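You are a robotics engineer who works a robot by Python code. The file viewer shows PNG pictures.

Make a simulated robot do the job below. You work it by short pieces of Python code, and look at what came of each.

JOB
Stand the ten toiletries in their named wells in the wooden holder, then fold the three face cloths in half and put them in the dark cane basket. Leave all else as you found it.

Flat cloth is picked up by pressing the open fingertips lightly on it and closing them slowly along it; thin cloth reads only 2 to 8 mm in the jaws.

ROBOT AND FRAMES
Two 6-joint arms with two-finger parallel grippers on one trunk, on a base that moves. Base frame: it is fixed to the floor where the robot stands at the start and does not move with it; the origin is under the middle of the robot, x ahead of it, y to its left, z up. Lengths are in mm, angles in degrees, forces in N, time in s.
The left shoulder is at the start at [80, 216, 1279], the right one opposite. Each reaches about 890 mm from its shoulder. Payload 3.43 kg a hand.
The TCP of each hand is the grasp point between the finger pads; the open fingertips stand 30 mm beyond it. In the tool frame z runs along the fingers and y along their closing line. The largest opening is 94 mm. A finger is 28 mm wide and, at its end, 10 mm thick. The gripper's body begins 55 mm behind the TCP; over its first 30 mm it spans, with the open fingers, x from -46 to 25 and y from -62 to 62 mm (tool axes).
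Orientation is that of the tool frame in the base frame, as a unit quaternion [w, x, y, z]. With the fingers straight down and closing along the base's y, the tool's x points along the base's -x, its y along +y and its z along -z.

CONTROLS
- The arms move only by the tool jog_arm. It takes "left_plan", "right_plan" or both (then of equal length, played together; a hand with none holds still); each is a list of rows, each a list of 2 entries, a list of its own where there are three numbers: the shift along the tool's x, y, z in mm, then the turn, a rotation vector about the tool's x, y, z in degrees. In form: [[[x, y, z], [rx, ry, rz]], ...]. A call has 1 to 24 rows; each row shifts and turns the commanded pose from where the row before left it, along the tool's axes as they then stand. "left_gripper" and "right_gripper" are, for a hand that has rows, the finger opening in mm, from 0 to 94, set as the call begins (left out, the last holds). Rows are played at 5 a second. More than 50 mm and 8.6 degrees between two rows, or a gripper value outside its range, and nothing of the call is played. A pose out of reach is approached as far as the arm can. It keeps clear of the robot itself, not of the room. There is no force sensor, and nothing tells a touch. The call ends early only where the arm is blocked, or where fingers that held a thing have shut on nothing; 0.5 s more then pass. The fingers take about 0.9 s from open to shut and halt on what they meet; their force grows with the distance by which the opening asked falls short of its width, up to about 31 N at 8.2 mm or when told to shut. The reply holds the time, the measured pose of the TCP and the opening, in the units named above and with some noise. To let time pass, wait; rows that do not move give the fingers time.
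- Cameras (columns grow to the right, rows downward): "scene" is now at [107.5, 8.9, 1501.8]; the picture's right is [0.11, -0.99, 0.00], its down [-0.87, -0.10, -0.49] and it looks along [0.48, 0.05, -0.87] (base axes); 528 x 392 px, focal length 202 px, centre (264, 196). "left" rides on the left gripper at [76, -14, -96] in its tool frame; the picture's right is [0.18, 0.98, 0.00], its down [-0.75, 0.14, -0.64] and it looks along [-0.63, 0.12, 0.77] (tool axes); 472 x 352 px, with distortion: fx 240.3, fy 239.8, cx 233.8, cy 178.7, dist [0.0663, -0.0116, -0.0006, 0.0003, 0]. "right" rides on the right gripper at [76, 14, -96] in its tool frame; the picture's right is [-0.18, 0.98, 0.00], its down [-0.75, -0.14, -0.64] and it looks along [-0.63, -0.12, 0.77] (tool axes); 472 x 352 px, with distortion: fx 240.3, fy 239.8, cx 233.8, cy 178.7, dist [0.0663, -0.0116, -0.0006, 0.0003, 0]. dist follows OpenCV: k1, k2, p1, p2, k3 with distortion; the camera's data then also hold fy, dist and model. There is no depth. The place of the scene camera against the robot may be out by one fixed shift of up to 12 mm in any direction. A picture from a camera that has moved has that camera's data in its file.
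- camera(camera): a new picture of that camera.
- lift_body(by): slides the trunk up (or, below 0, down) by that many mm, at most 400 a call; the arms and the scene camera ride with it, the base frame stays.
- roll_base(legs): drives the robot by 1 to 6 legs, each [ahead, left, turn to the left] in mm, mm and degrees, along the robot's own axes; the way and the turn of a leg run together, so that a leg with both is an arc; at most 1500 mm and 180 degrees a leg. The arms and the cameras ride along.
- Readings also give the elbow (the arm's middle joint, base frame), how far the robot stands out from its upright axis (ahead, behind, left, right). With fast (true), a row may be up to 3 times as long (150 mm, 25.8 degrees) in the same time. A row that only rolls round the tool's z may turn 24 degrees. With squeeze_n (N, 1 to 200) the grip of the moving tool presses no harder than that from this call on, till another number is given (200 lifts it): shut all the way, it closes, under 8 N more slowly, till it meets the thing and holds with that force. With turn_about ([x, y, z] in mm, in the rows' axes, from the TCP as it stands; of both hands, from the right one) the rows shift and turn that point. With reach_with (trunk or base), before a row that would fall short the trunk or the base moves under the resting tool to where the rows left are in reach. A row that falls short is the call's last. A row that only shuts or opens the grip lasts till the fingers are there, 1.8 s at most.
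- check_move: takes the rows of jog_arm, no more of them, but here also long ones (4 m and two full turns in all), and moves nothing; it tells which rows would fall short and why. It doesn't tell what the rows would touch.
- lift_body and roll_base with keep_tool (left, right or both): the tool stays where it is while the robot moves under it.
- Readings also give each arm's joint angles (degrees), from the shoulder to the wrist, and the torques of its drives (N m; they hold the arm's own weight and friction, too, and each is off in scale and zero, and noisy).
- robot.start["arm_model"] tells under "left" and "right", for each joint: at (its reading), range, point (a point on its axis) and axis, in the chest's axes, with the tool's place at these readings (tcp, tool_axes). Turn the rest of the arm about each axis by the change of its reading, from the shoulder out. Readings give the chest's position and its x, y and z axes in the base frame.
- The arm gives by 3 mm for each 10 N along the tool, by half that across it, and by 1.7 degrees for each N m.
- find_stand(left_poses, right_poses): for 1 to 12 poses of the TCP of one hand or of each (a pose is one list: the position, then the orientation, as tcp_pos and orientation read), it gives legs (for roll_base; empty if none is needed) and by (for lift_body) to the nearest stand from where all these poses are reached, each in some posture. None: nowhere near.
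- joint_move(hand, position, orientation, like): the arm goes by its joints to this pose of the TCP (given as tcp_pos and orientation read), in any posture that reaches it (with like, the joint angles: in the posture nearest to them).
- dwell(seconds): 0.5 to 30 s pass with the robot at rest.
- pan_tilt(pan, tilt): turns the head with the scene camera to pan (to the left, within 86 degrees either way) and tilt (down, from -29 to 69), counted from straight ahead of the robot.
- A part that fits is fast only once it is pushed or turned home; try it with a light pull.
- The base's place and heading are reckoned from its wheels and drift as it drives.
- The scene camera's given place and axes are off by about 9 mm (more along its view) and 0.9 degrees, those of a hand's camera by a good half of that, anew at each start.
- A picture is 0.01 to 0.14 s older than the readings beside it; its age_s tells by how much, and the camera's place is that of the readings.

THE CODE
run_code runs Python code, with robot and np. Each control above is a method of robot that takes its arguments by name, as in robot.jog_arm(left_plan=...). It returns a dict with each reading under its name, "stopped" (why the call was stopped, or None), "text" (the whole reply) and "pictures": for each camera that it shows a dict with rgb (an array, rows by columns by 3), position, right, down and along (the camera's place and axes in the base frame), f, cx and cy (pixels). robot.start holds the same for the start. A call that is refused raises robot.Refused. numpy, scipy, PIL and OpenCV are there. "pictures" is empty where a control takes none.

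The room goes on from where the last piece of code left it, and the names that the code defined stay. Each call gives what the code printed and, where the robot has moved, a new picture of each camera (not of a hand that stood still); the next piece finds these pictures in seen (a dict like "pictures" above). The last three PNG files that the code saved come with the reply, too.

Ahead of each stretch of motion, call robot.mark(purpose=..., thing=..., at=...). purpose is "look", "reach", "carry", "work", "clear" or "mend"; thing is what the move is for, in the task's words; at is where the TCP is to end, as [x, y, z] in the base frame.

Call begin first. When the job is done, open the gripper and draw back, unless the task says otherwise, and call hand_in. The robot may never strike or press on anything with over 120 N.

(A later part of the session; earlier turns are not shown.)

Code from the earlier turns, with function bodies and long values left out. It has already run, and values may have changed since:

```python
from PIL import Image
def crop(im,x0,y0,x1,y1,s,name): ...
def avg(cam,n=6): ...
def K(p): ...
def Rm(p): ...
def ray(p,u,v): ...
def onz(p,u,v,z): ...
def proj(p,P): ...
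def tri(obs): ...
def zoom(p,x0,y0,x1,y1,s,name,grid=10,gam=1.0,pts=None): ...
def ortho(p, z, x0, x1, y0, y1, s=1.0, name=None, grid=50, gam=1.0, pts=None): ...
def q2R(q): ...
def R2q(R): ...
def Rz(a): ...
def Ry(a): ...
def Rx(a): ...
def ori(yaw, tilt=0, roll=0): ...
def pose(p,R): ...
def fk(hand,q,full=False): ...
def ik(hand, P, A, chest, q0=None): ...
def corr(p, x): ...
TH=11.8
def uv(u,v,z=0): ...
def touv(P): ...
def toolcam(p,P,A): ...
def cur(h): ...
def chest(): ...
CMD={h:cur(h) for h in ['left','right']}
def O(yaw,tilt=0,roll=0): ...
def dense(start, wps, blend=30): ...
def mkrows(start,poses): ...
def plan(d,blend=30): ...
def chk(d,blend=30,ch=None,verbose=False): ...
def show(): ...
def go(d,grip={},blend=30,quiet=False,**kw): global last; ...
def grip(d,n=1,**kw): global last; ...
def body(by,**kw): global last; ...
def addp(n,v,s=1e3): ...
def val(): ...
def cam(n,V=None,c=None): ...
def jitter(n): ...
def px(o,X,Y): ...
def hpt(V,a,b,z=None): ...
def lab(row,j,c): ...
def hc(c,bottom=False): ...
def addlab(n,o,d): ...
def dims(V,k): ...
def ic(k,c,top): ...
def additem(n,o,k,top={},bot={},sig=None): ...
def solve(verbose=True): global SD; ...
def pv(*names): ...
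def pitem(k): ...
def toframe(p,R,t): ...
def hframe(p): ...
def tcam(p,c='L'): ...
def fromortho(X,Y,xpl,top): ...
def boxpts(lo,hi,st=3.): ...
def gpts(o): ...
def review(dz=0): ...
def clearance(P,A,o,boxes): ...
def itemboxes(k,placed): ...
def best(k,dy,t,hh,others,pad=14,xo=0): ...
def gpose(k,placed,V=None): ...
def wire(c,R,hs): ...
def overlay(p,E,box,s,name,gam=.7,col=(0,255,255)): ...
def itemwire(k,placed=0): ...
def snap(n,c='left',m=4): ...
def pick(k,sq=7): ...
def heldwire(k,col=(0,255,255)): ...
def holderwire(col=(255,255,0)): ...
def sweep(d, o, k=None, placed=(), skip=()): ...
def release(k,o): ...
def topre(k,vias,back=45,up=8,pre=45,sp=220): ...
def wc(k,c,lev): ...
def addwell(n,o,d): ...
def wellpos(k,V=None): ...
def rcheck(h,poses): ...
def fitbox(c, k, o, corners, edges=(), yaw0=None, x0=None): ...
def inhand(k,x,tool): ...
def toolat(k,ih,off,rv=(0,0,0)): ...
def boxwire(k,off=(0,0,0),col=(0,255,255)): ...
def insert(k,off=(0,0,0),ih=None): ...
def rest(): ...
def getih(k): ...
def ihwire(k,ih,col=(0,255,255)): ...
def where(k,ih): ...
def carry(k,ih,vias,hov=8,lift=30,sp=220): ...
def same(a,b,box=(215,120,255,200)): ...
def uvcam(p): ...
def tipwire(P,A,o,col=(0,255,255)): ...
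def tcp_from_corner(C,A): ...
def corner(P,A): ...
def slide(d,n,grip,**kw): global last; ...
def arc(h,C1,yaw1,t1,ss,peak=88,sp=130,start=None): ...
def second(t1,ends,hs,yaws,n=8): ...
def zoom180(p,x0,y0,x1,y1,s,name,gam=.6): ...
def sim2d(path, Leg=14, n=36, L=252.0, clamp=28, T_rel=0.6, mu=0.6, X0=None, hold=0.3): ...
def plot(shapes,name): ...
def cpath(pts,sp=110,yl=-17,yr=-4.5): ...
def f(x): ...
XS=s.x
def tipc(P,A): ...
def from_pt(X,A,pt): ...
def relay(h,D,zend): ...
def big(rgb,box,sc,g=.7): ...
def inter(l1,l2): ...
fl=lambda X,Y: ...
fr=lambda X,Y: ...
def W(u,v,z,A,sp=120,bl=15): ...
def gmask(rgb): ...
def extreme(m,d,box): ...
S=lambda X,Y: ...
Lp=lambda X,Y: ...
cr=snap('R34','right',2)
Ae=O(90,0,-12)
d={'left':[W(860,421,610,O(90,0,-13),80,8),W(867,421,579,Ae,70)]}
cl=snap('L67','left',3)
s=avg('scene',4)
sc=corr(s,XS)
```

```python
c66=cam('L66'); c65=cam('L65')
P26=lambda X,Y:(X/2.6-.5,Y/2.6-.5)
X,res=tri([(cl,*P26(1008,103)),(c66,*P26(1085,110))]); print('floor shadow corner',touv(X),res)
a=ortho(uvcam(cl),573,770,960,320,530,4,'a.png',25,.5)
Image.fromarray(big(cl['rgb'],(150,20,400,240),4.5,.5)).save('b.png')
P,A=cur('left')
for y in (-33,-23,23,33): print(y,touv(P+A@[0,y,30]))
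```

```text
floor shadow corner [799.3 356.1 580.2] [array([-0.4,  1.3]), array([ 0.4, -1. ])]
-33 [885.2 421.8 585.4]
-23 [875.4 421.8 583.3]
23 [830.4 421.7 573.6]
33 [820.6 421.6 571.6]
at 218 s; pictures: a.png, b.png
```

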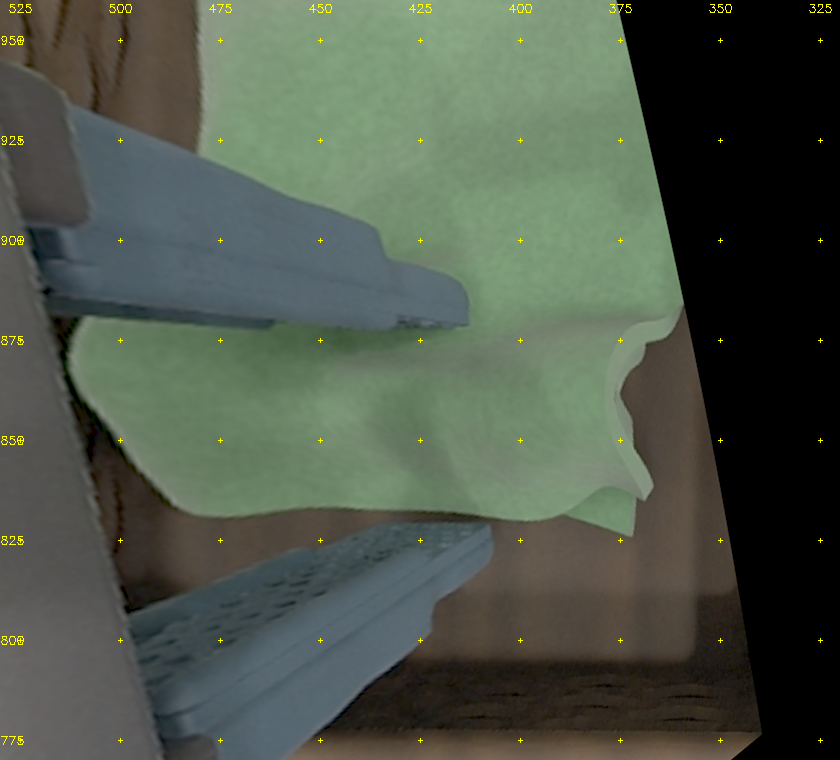

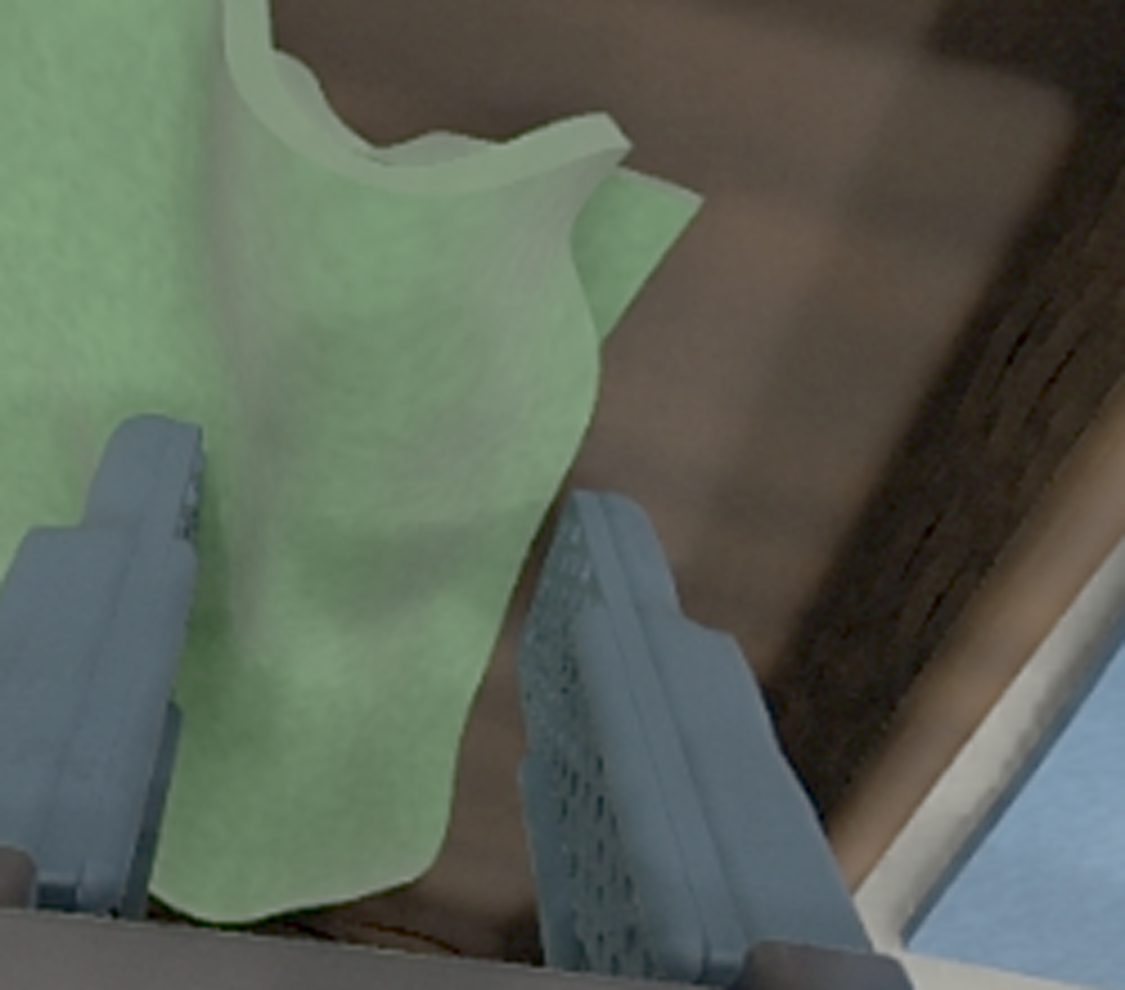

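```python
def Wp(u,v,z,A,pt,sp=120,bl=15): return (from_pt(uv(u,v,z),A,pt),A,sp,bl)
pt=[0,40,30]
d={'left':[Wp(826,425,590,Ae,pt,80,6),Wp(842,426,590,Ae,pt,70,5),Wp(842,426,574,Ae,pt,50)]}
chk(d)
robot.mark(purpose='work',thing='green face cloth',at=list(map(float,d['left'][-1][0])))
go(d,{'left':70})
cl=snap('L68','left',2)
Image.fromarray(big(cl['rgb'],(150,20,400,240),4,.5)).save('b.png')
```

```text
left 5 rows maxerr 0.0 min [ -6.3  50.1   0.   30.7  -1.2 -85.8  95.6] max [ -5.8  58.3   0.   47.6  -1.1 -77.1  96. ] end [ -5.8  58.3   0.   30.7  -1.2 -77.1  95.6]
left uv [875.  426.9 611.6] err [-0.1  0.9 -0.1] ang 0.0 w 69.7 q [-5.7, 58.1, 0.0, 31.0, -1.2, -77.2, 95.6]
right uv [505.5 251.2 671.4] err [-0.7  1.1 -0.1] ang 0.3 w 42.0 q [-41.9, 0.7, 0.0, 134.7, -20.2, -112.5, 30.4]
chest [  54.   288.7 1013.7   12.1] stopped None
at 220 s; pictures: scene, left, b.png
```

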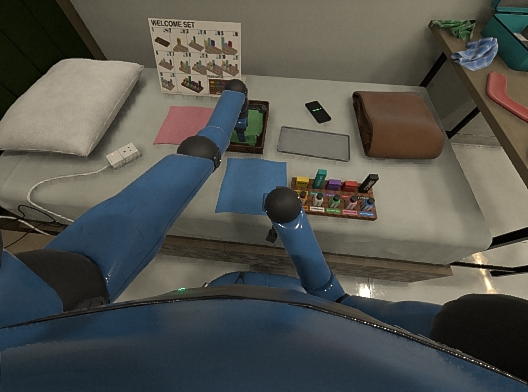

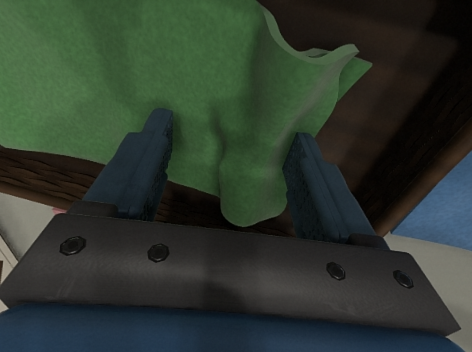

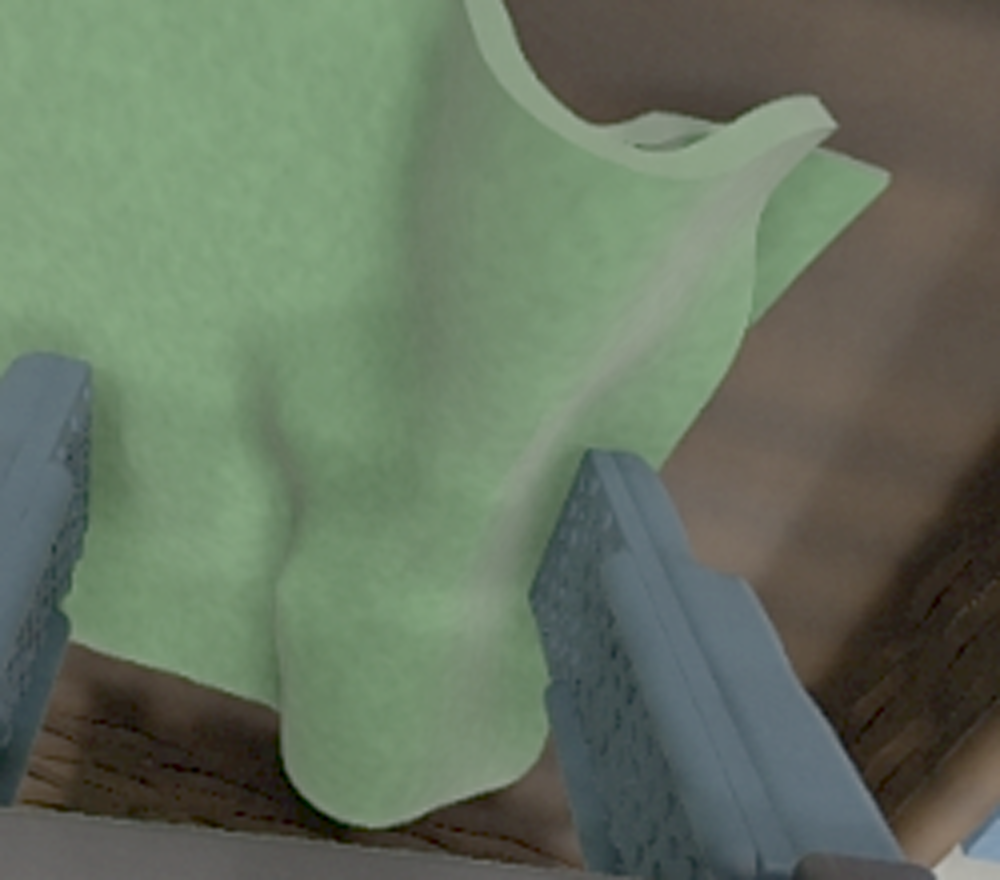

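```python
d={'left':[Wp(842,426,570.5,Ae,pt,30,1),Wp(819,426,570.5,Ae,pt,35)]}
robot.mark(purpose='work',thing='green face cloth',at=list(map(float,d['left'][-1][0])))
go(d)
cl=snap('L69','left',2); s=avg('scene',4)
Image.fromarray(big(s['rgb'],(190,70,300,180),9,.6)).save('a.png')
Image.fromarray(big(cl['rgb'],(100,0,400,240),3.5,.5)).save('b.png')
```

```text
left uv [851.9 426.7 607.7] err [-0.2  0.7 -0.5] ang 0.2 w 69.7 q [-5.9, 50.0, 0.0, 46.5, -1.2, -84.5, 95.7]
right uv [505.5 251.3 671.5] err [-0.7  1.2  0. ] ang 0.3 w 42.0 q [-41.9, 0.8, 0.0, 134.7, -20.2, -112.5, 30.4]
chest [  53.9  288.8 1013.7   12.1] stopped None
at 221 s; pictures: scene, left, a.png, b.png
```

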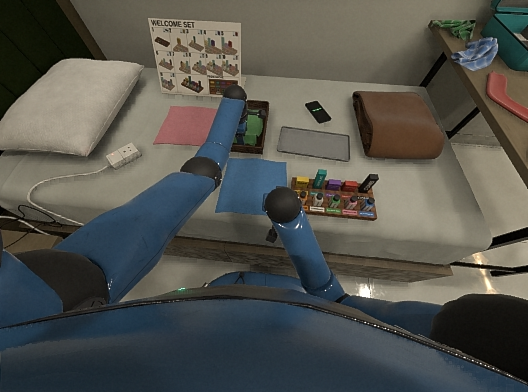

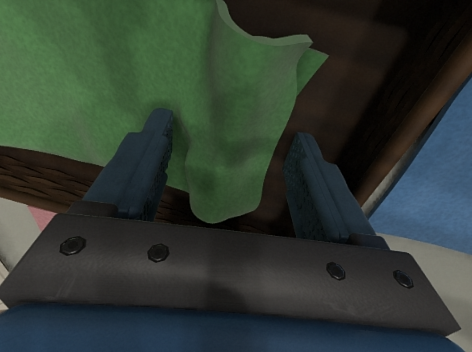

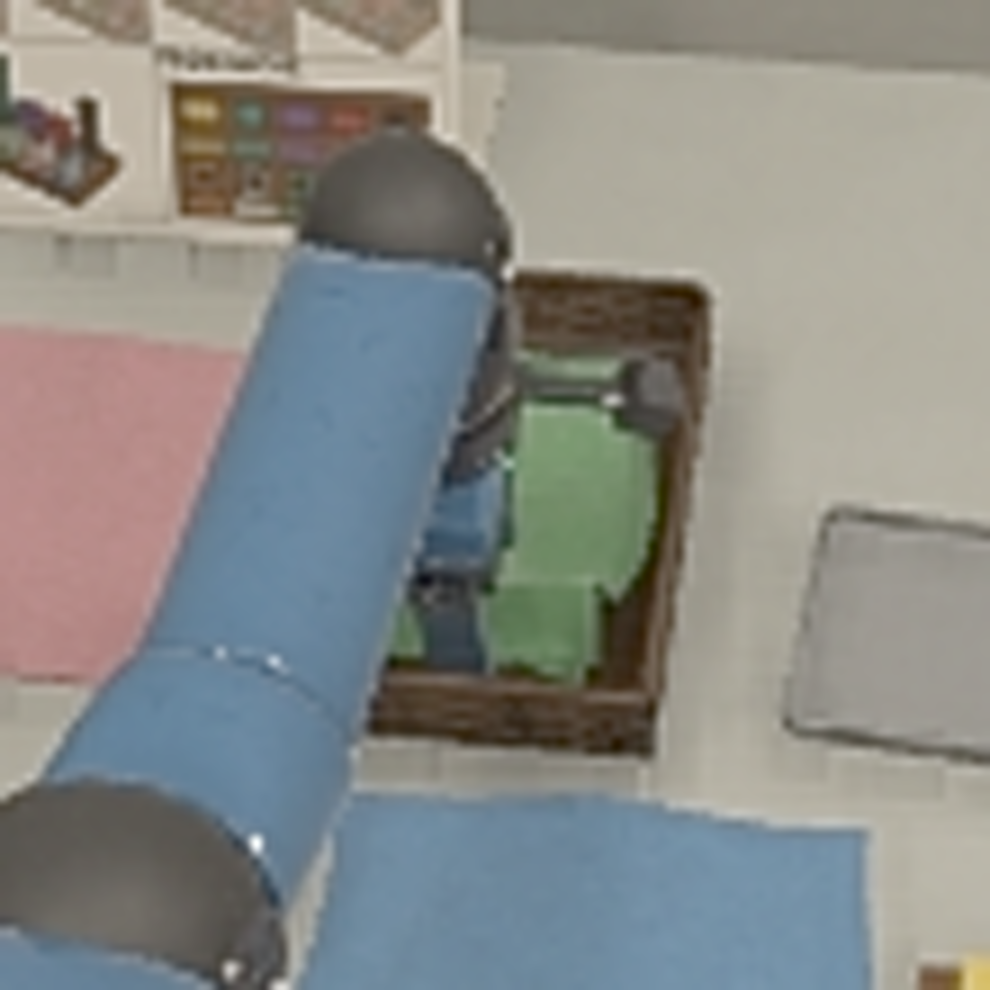

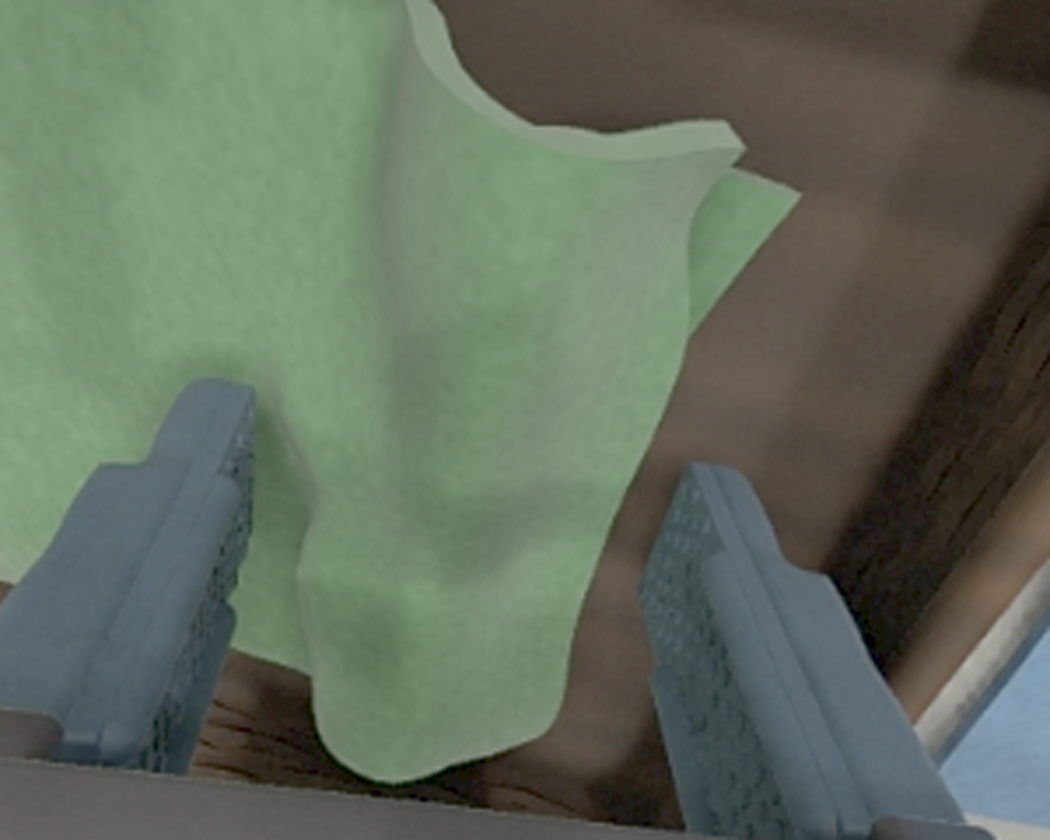

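```python
d={'left':[W(856,426,612,Ae,110,10),W(850,428,668,O(90,0,-16),110)]}
robot.mark(purpose='clear',thing='green face cloth',at=list(map(float,d['left'][-1][0])))
go(d)
cl=snap('L70','left',4); s=avg('scene',6); cr=snap('R35','right',3); sc=corr(s,XS)
Image.fromarray(big(s['rgb'],(190,70,300,180),9,.6)).save('a.png')
a=ortho(uvcam(cl),573,770,1100,320,540,3,'b.png',50,.5)
Image.fromarray(big(cl['rgb'],(100,0,400,240),3.5,.5)).save('c.png')
```

```text
left uv [841.3 429.5 696.7] err [-0.7  1.4 -0.1] ang 0.1 w 69.7 q [-5.8, 47.5, 0.0, 67.0, -1.5, -98.4, 95.1]
right uv [505.5 251.3 671.4] err [-0.7  1.2 -0.1] ang 0.3 w 42.0 q [-41.9, 0.8, 0.0, 134.7, -20.2, -112.5, 30.4]
chest [  54.   288.8 1013.7   12.1] stopped None
at 222 s; pictures: scene, left, a.png, b.png, c.png
```

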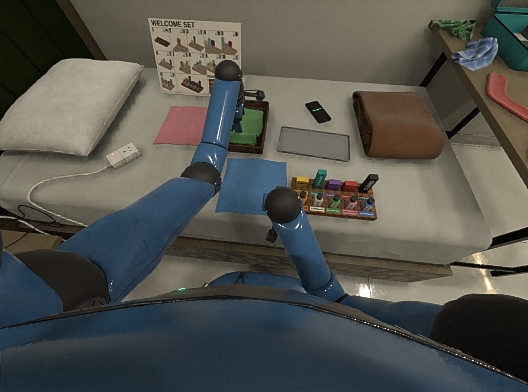

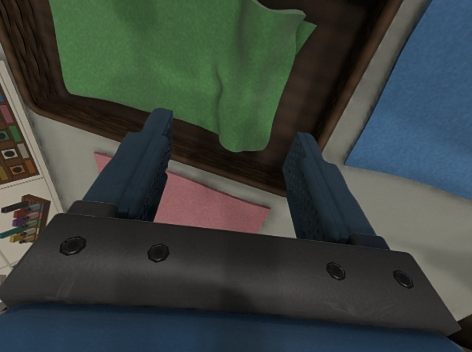

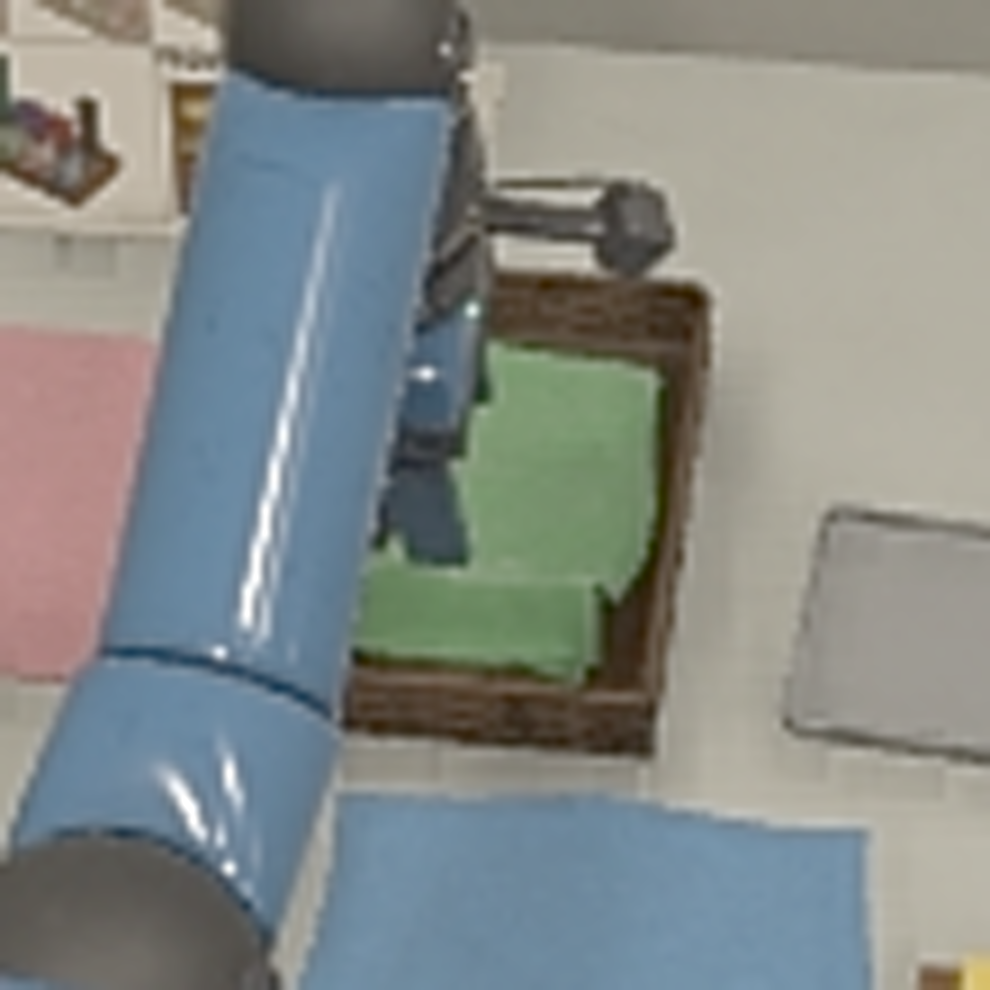

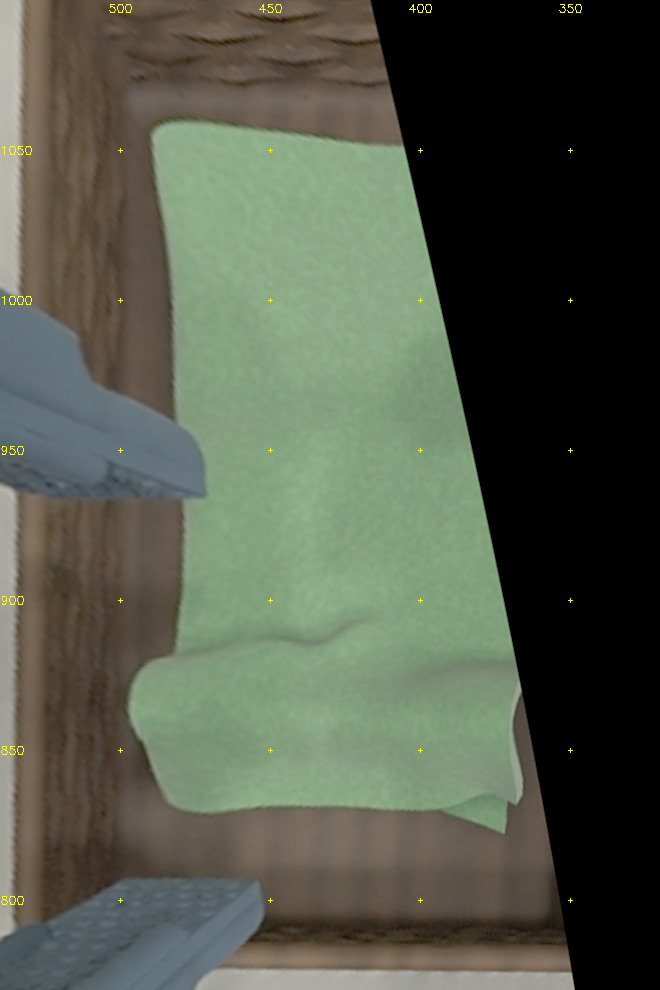

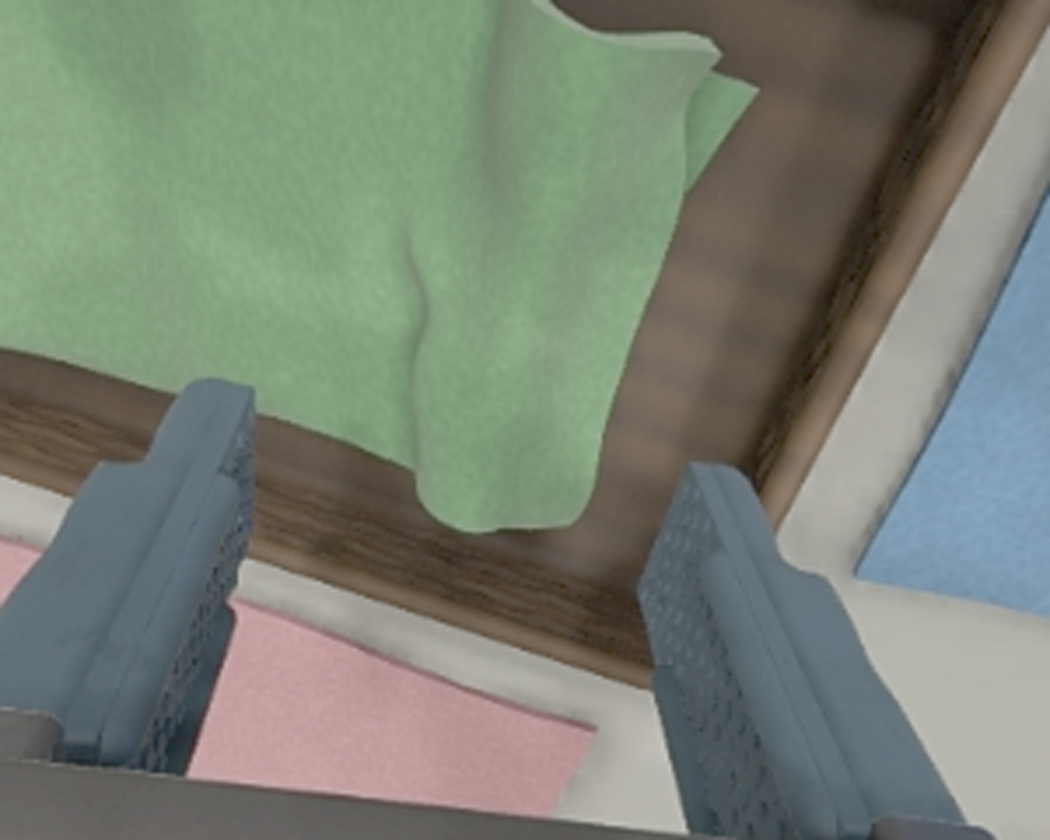

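```python
d={'left':[Wp(853,436,600,Ae,pt,130,8),Wp(851,436,569,Ae,pt,60)]}
chk(d)
robot.mark(purpose='work',thing='green face cloth',at=list(map(float,d['left'][-1][0])))
go(d)
cl=snap('L71','left',2)
Image.fromarray(big(cl['rgb'],(100,0,400,240),3.5,.5)).save('b.png')
```

```text
left 6 rows maxerr 0.6 min [ -5.8  49.3   0.   12.5  -1.4 -95.4  94.7] max [ -4.8  66.6   0.   61.2  -1.  -67.   95.1] end [ -4.8  66.6   0.   12.5  -1.  -67.   94.8]
left uv [883.9 436.9 611. ] err [-0.1  0.9  4.3] ang 0.2 w 69.2 q [-4.7, 66.1, 0.0, 14.3, -0.9, -68.3, 94.7]
right uv [504.8 251.2 671.9] err [-1.3  0.9  0.4] ang 0.3 w 42.0 q [-41.9, 0.7, 0.0, 134.7, -20.2, -112.4, 30.4]
chest [  53.   288.2 1013.9   12.1] stopped None
at 224 s; pictures: scene, left, b.png
```

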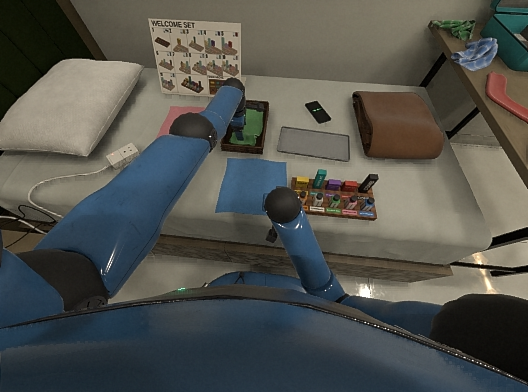

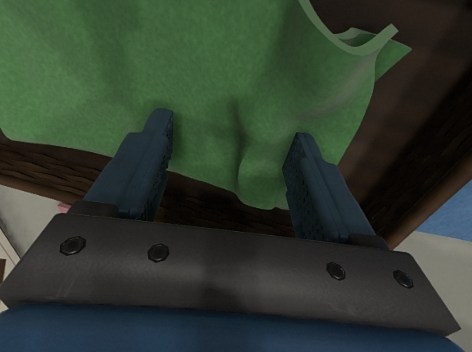

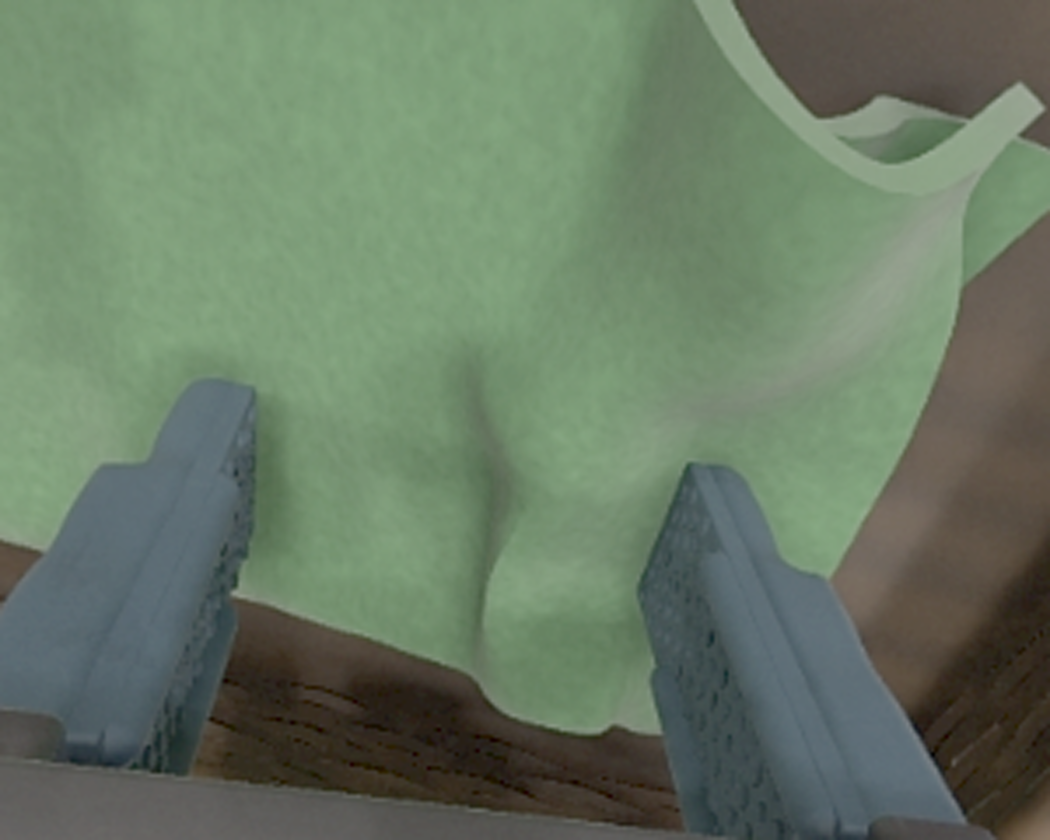

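```python
d={'left':[Wp(848,436,571.3,Ae,pt,30,1),Wp(826,436,571,Ae,pt,35)]}
robot.mark(purpose='work',thing='green face cloth',at=list(map(float,d['left'][-1][0])))
go(d)
cl=snap('L72','left',2); s=avg('scene',4)
Image.fromarray(big(s['rgb'],(190,70,300,180),9,.6)).save('a.png')
Image.fromarray(big(cl['rgb'],(100,0,440,240),3.2,.5)).save('b.png')
```

```text
left uv [858.9 437.1 608.5] err [-0.2  1.1 -0.2] ang 0.2 w 69.7 q [-4.9, 51.8, 0.0, 43.0, -0.8, -82.8, 94.7]
right uv [505.5 251.3 671.5] err [-0.7  1.2  0. ] ang 0.3 w 42.0 q [-41.9, 0.7, 0.0, 134.7, -20.2, -112.5, 30.4]
chest [  53.9  288.7 1013.9   12.1] stopped None
at 225 s; pictures: scene, left, a.png, b.png
```

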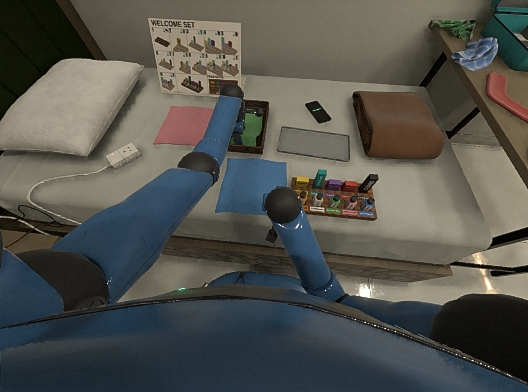

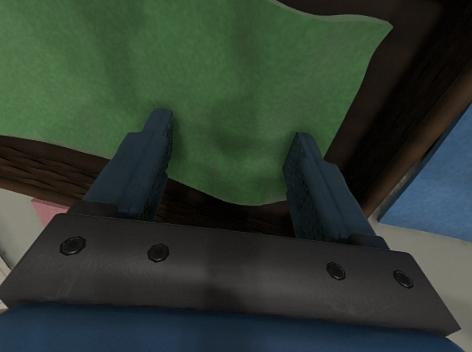

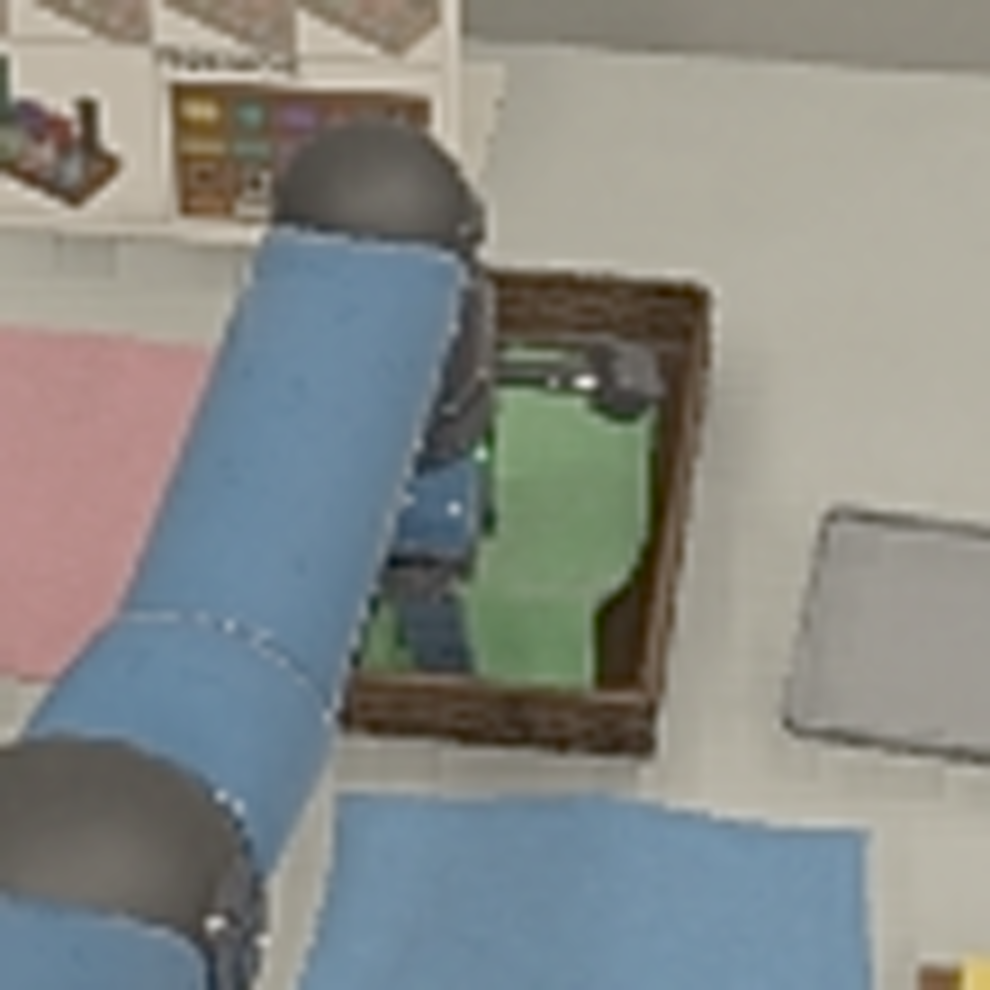

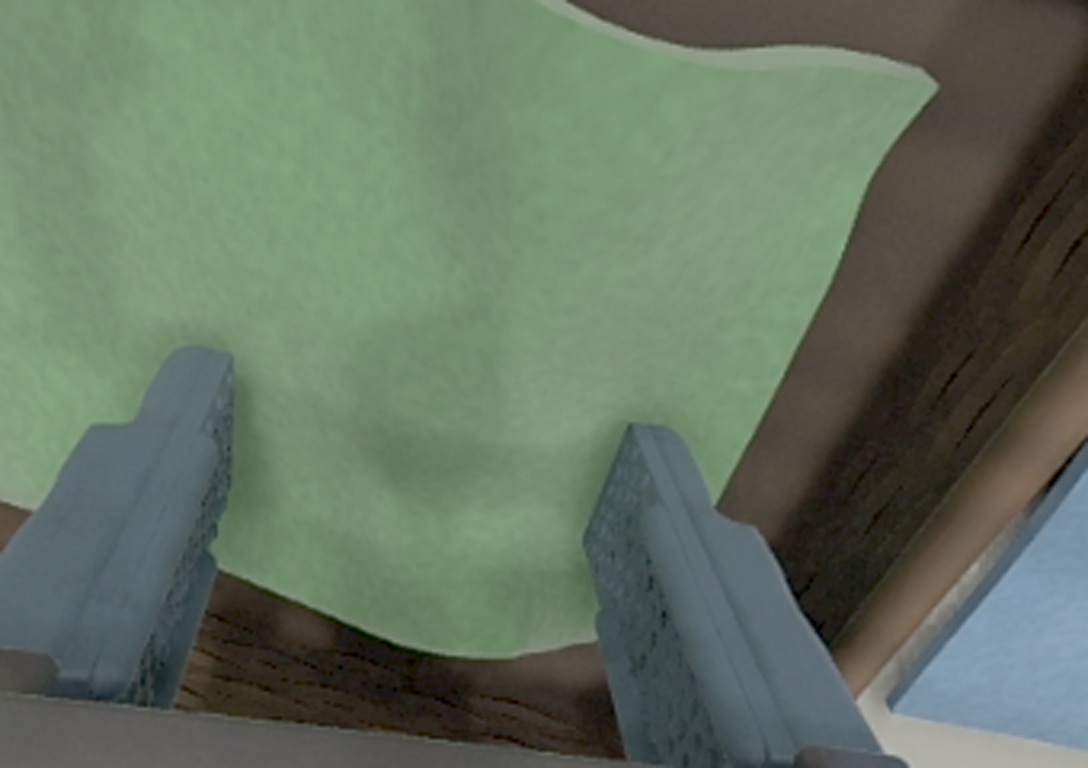

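```python
robot.mark(purpose='clear',thing='green face cloth',at=list(map(float,CMD['left'][0]+[0,0,105])))
body(105)
cl=snap('L73','left',4); cr=snap('R36','right',4); s=avg('scene',6); sc=corr(s,XS)
a=ortho(uvcam(cl),573,770,1100,320,540,2.5,'a.png',50,.5)
a=ortho(uvcam(cam('R35')),565,470,780,190,520,2.5,'b.png',25,.6)
a=ortho(uvcam(sc),565,440,800,170,560,2.5,'c.png',50,.6)
```

```text
left uv [859.2 437.1 712.5] err [ 0.   1.2 -1.2] ang 0.1 w 69.7 q [-4.9, 51.9, 0.0, 43.0, -0.8, -82.9, 94.7]
right uv [505.4 251.7 775.8] err [-0.8  1.5 -0.7] ang 0.3 w 42.0 q [-42.0, 0.7, 0.0, 134.7, -20.2, -112.5, 30.4]
chest [  54.4  288.9 1118.3   12.1] stopped None
at 227 s; pictures: scene, right, left, a.png, b.png, c.png
```

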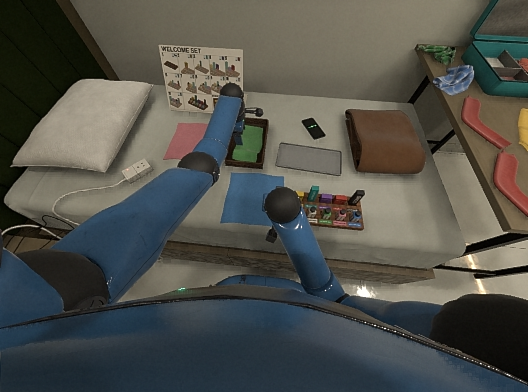

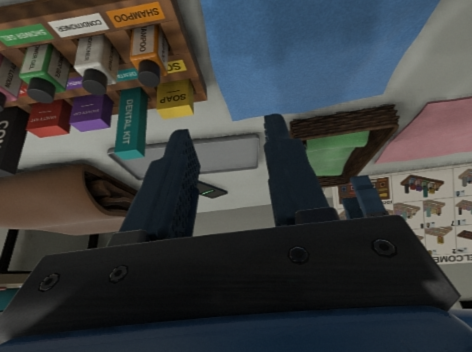

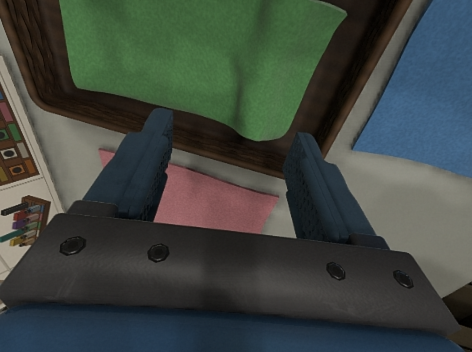

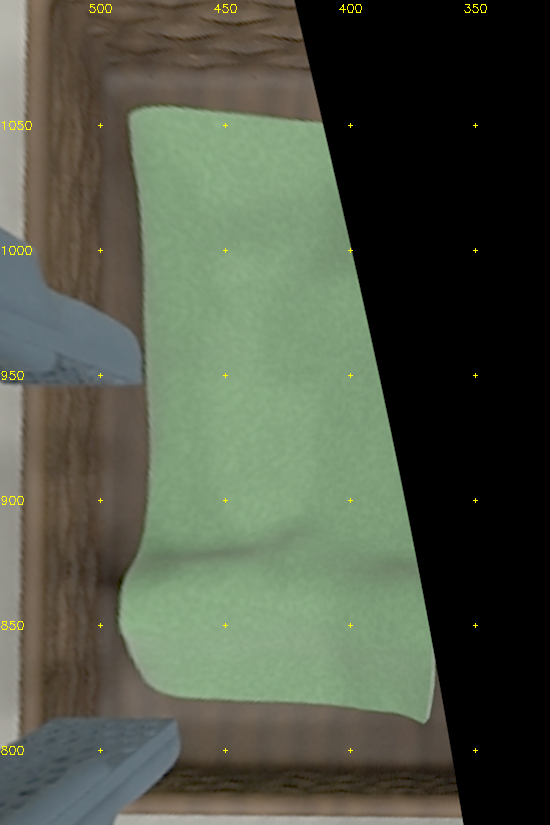

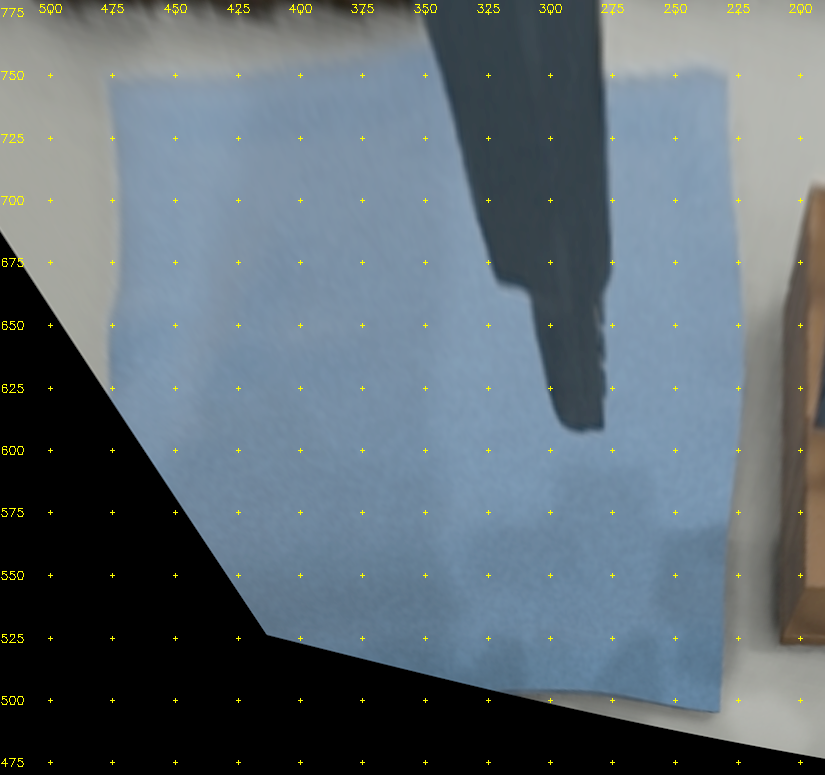

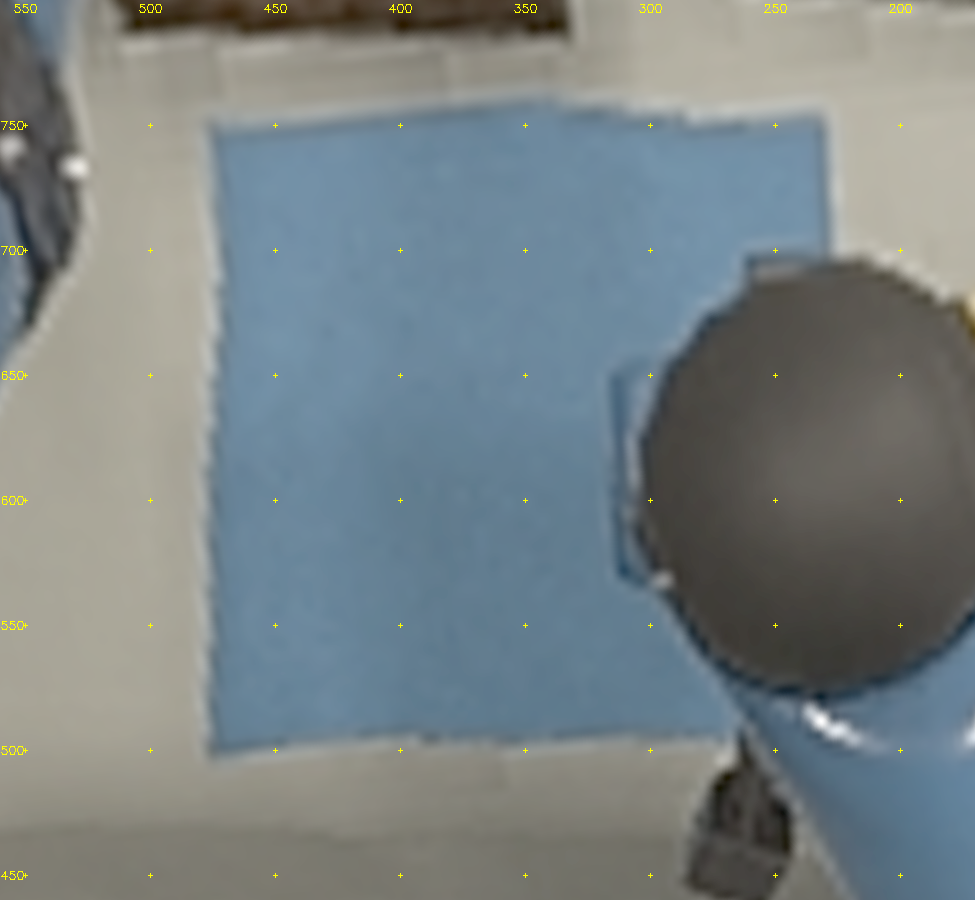

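```python
A0=O(0,0)
d={'left':[W(700,445,690,O(50,4,-5),260,50),W(520,448,625,O(4,4,0),200,25),W(504,448,585,A0,110,8),W(504,448,561.3,A0,60)],
   'right':[W(508,259,640,O(0,8),110,20),W(504,260,585,A0,80,8),W(504,260,561.3,A0,40)]}
chk(d); ps,rows=plan(d); t=robot.check_move(left_plan=rows['left'],right_plan=rows['right'])['text']; print(t)
if 'every row' in t:
    robot.mark(purpose='reach',thing='blue face cloth',at=list(map(float,d['left'][-1][0])))
    go(d,{'left':34,'right':34})
    cl=snap('L74','left',3); cr=snap('R37','right',3)
    Image.fromarray(np.hstack([big(cl['rgb'],(100,60,372,260),2.7,.55)[::-1,::-1],big(cr['rgb'],(100,60,372,260),2.7,.55)[::-1,::-1]])).save('a.png')
```

```text
left 16 rows maxerr 0.0 min [  -7.7   -6.1    0.    51.3   -0.7 -113.9    7.2] max [ -4.9  47.7   0.  118.2   0.  -87.6  90.4] end [  -7.5   -6.1    0.   110.3    0.  -104.2    7.2]
right 16 rows maxerr 0.0 min [ -41.     0.6    0.   100.8  -18.5 -112.7   30.9] max [ -33.     3.2    0.   133.5    0.  -103.5   33.6] end [ -33.     2.7    0.   100.8    0.  -103.5   33.2]
every row is in reach
left uv [503.7 449.1 591.6] err [-0.5  1.   0.3] ang 0.2 w 33.6 q [-7.2, -6.1, 0.0, 110.4, 0.2, -104.2, 6.8]
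right uv [504.3 261.3 592. ] err [0.  1.3 0.7] ang 0.5 w 33.9 q [-33.3, 2.8, 0.0, 100.8, -0.4, -103.3, 33.4]
chest [  53.6  288.6 1118.4   12.1] stopped None
at 231 s; pictures: scene, right, left, a.png
```

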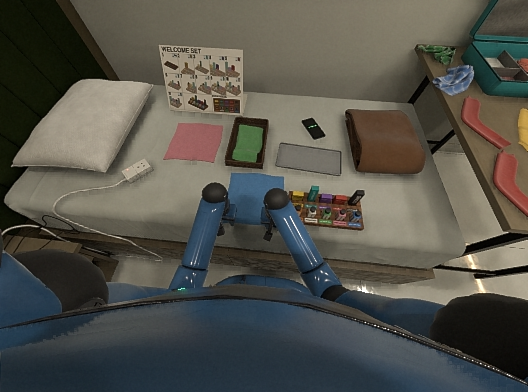

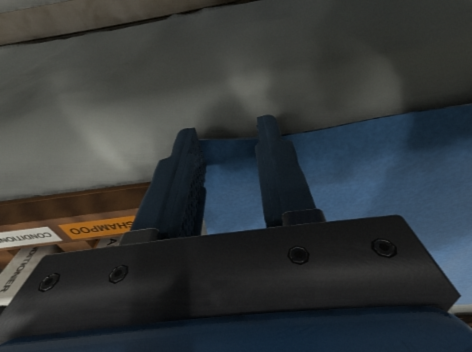

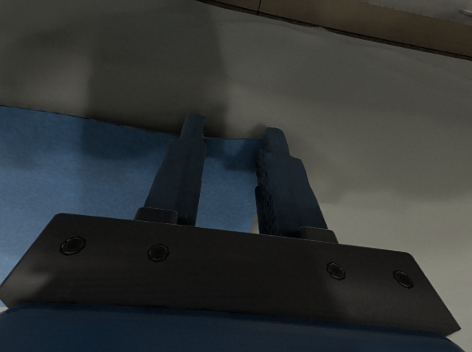

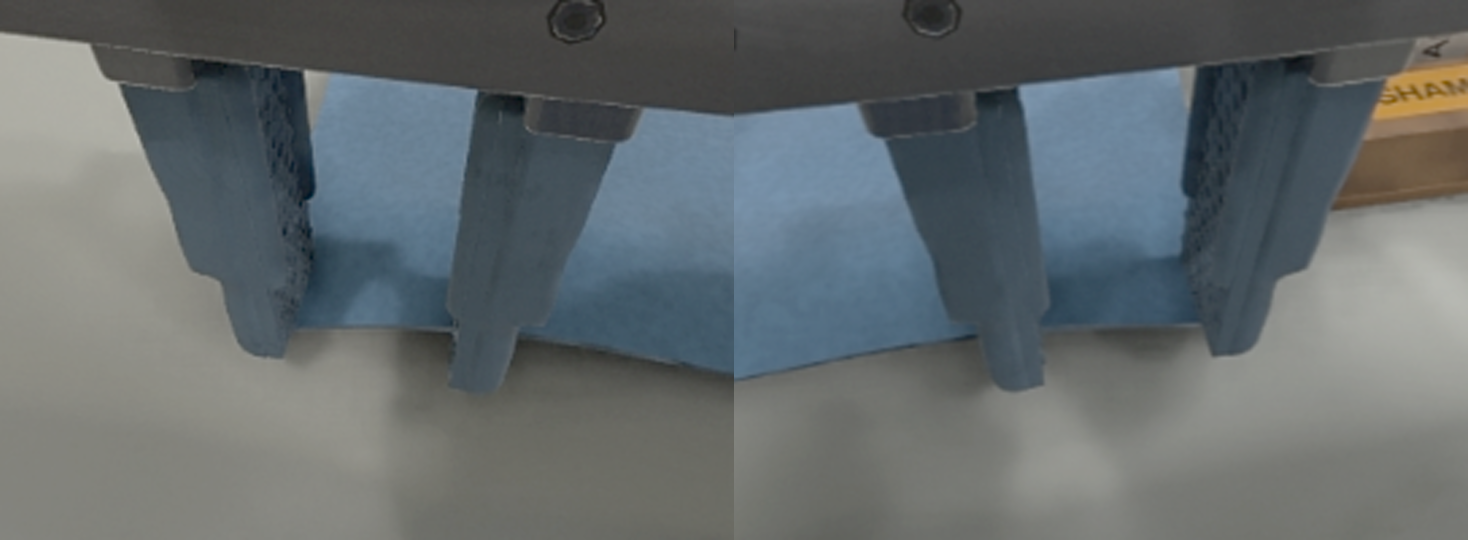

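```python
e=Rz(TH)@np.array([0,1,0.])
robot.mark(purpose='reach',thing='blue face cloth',at=list(map(float,CMD['left'][0]-13*e+[0,0,-2.2])))
slide({'left':np.array([0,0,-2.4]),'right':np.array([0,0,-2.0])},1,34)
slide({'left':-13*e,'right':13*e},5,0,squeeze_n=20)
cl=snap('L75','left',3); cr=snap('R38','right',3)
Image.fromarray(np.hstack([big(cl['rgb'],(100,60,372,260),2.7,.55)[::-1,::-1],big(cr['rgb'],(100,60,372,260),2.7,.55)[::-1,::-1]])).save('a.png')
```

```text
left uv [503.9 449.  591. ] err [-0.3  1.   2.1] ang 0.3 w 33.6 q [-7.2, -6.1, 0.0, 110.2, 0.2, -103.9, 6.8]
right uv [504.3 261.4 591.8] err [0.  1.4 2.5] ang 0.4 w 33.9 q [-33.2, 3.0, 0.0, 100.5, -0.3, -103.4, 33.3]
chest [  53.   288.3 1118.4   12.1] stopped None
left uv [502.9 436.3 590.7] err [-1.3  1.   1.8] ang 0.4 w 4.2 q [-9.7, -6.0, 0.0, 110.1, -0.2, -103.9, 9.6]
right uv [503.2 274.4 591.2] err [-1.   1.2  1.9] ang 0.6 w 3.1 q [-35.1, 4.0, 0.0, 99.2, -0.6, -103.2, 35.4]
chest [  52.9  288.6 1118.3   12.1] stopped None
at 233 s; pictures: scene, right, left, a.png
```

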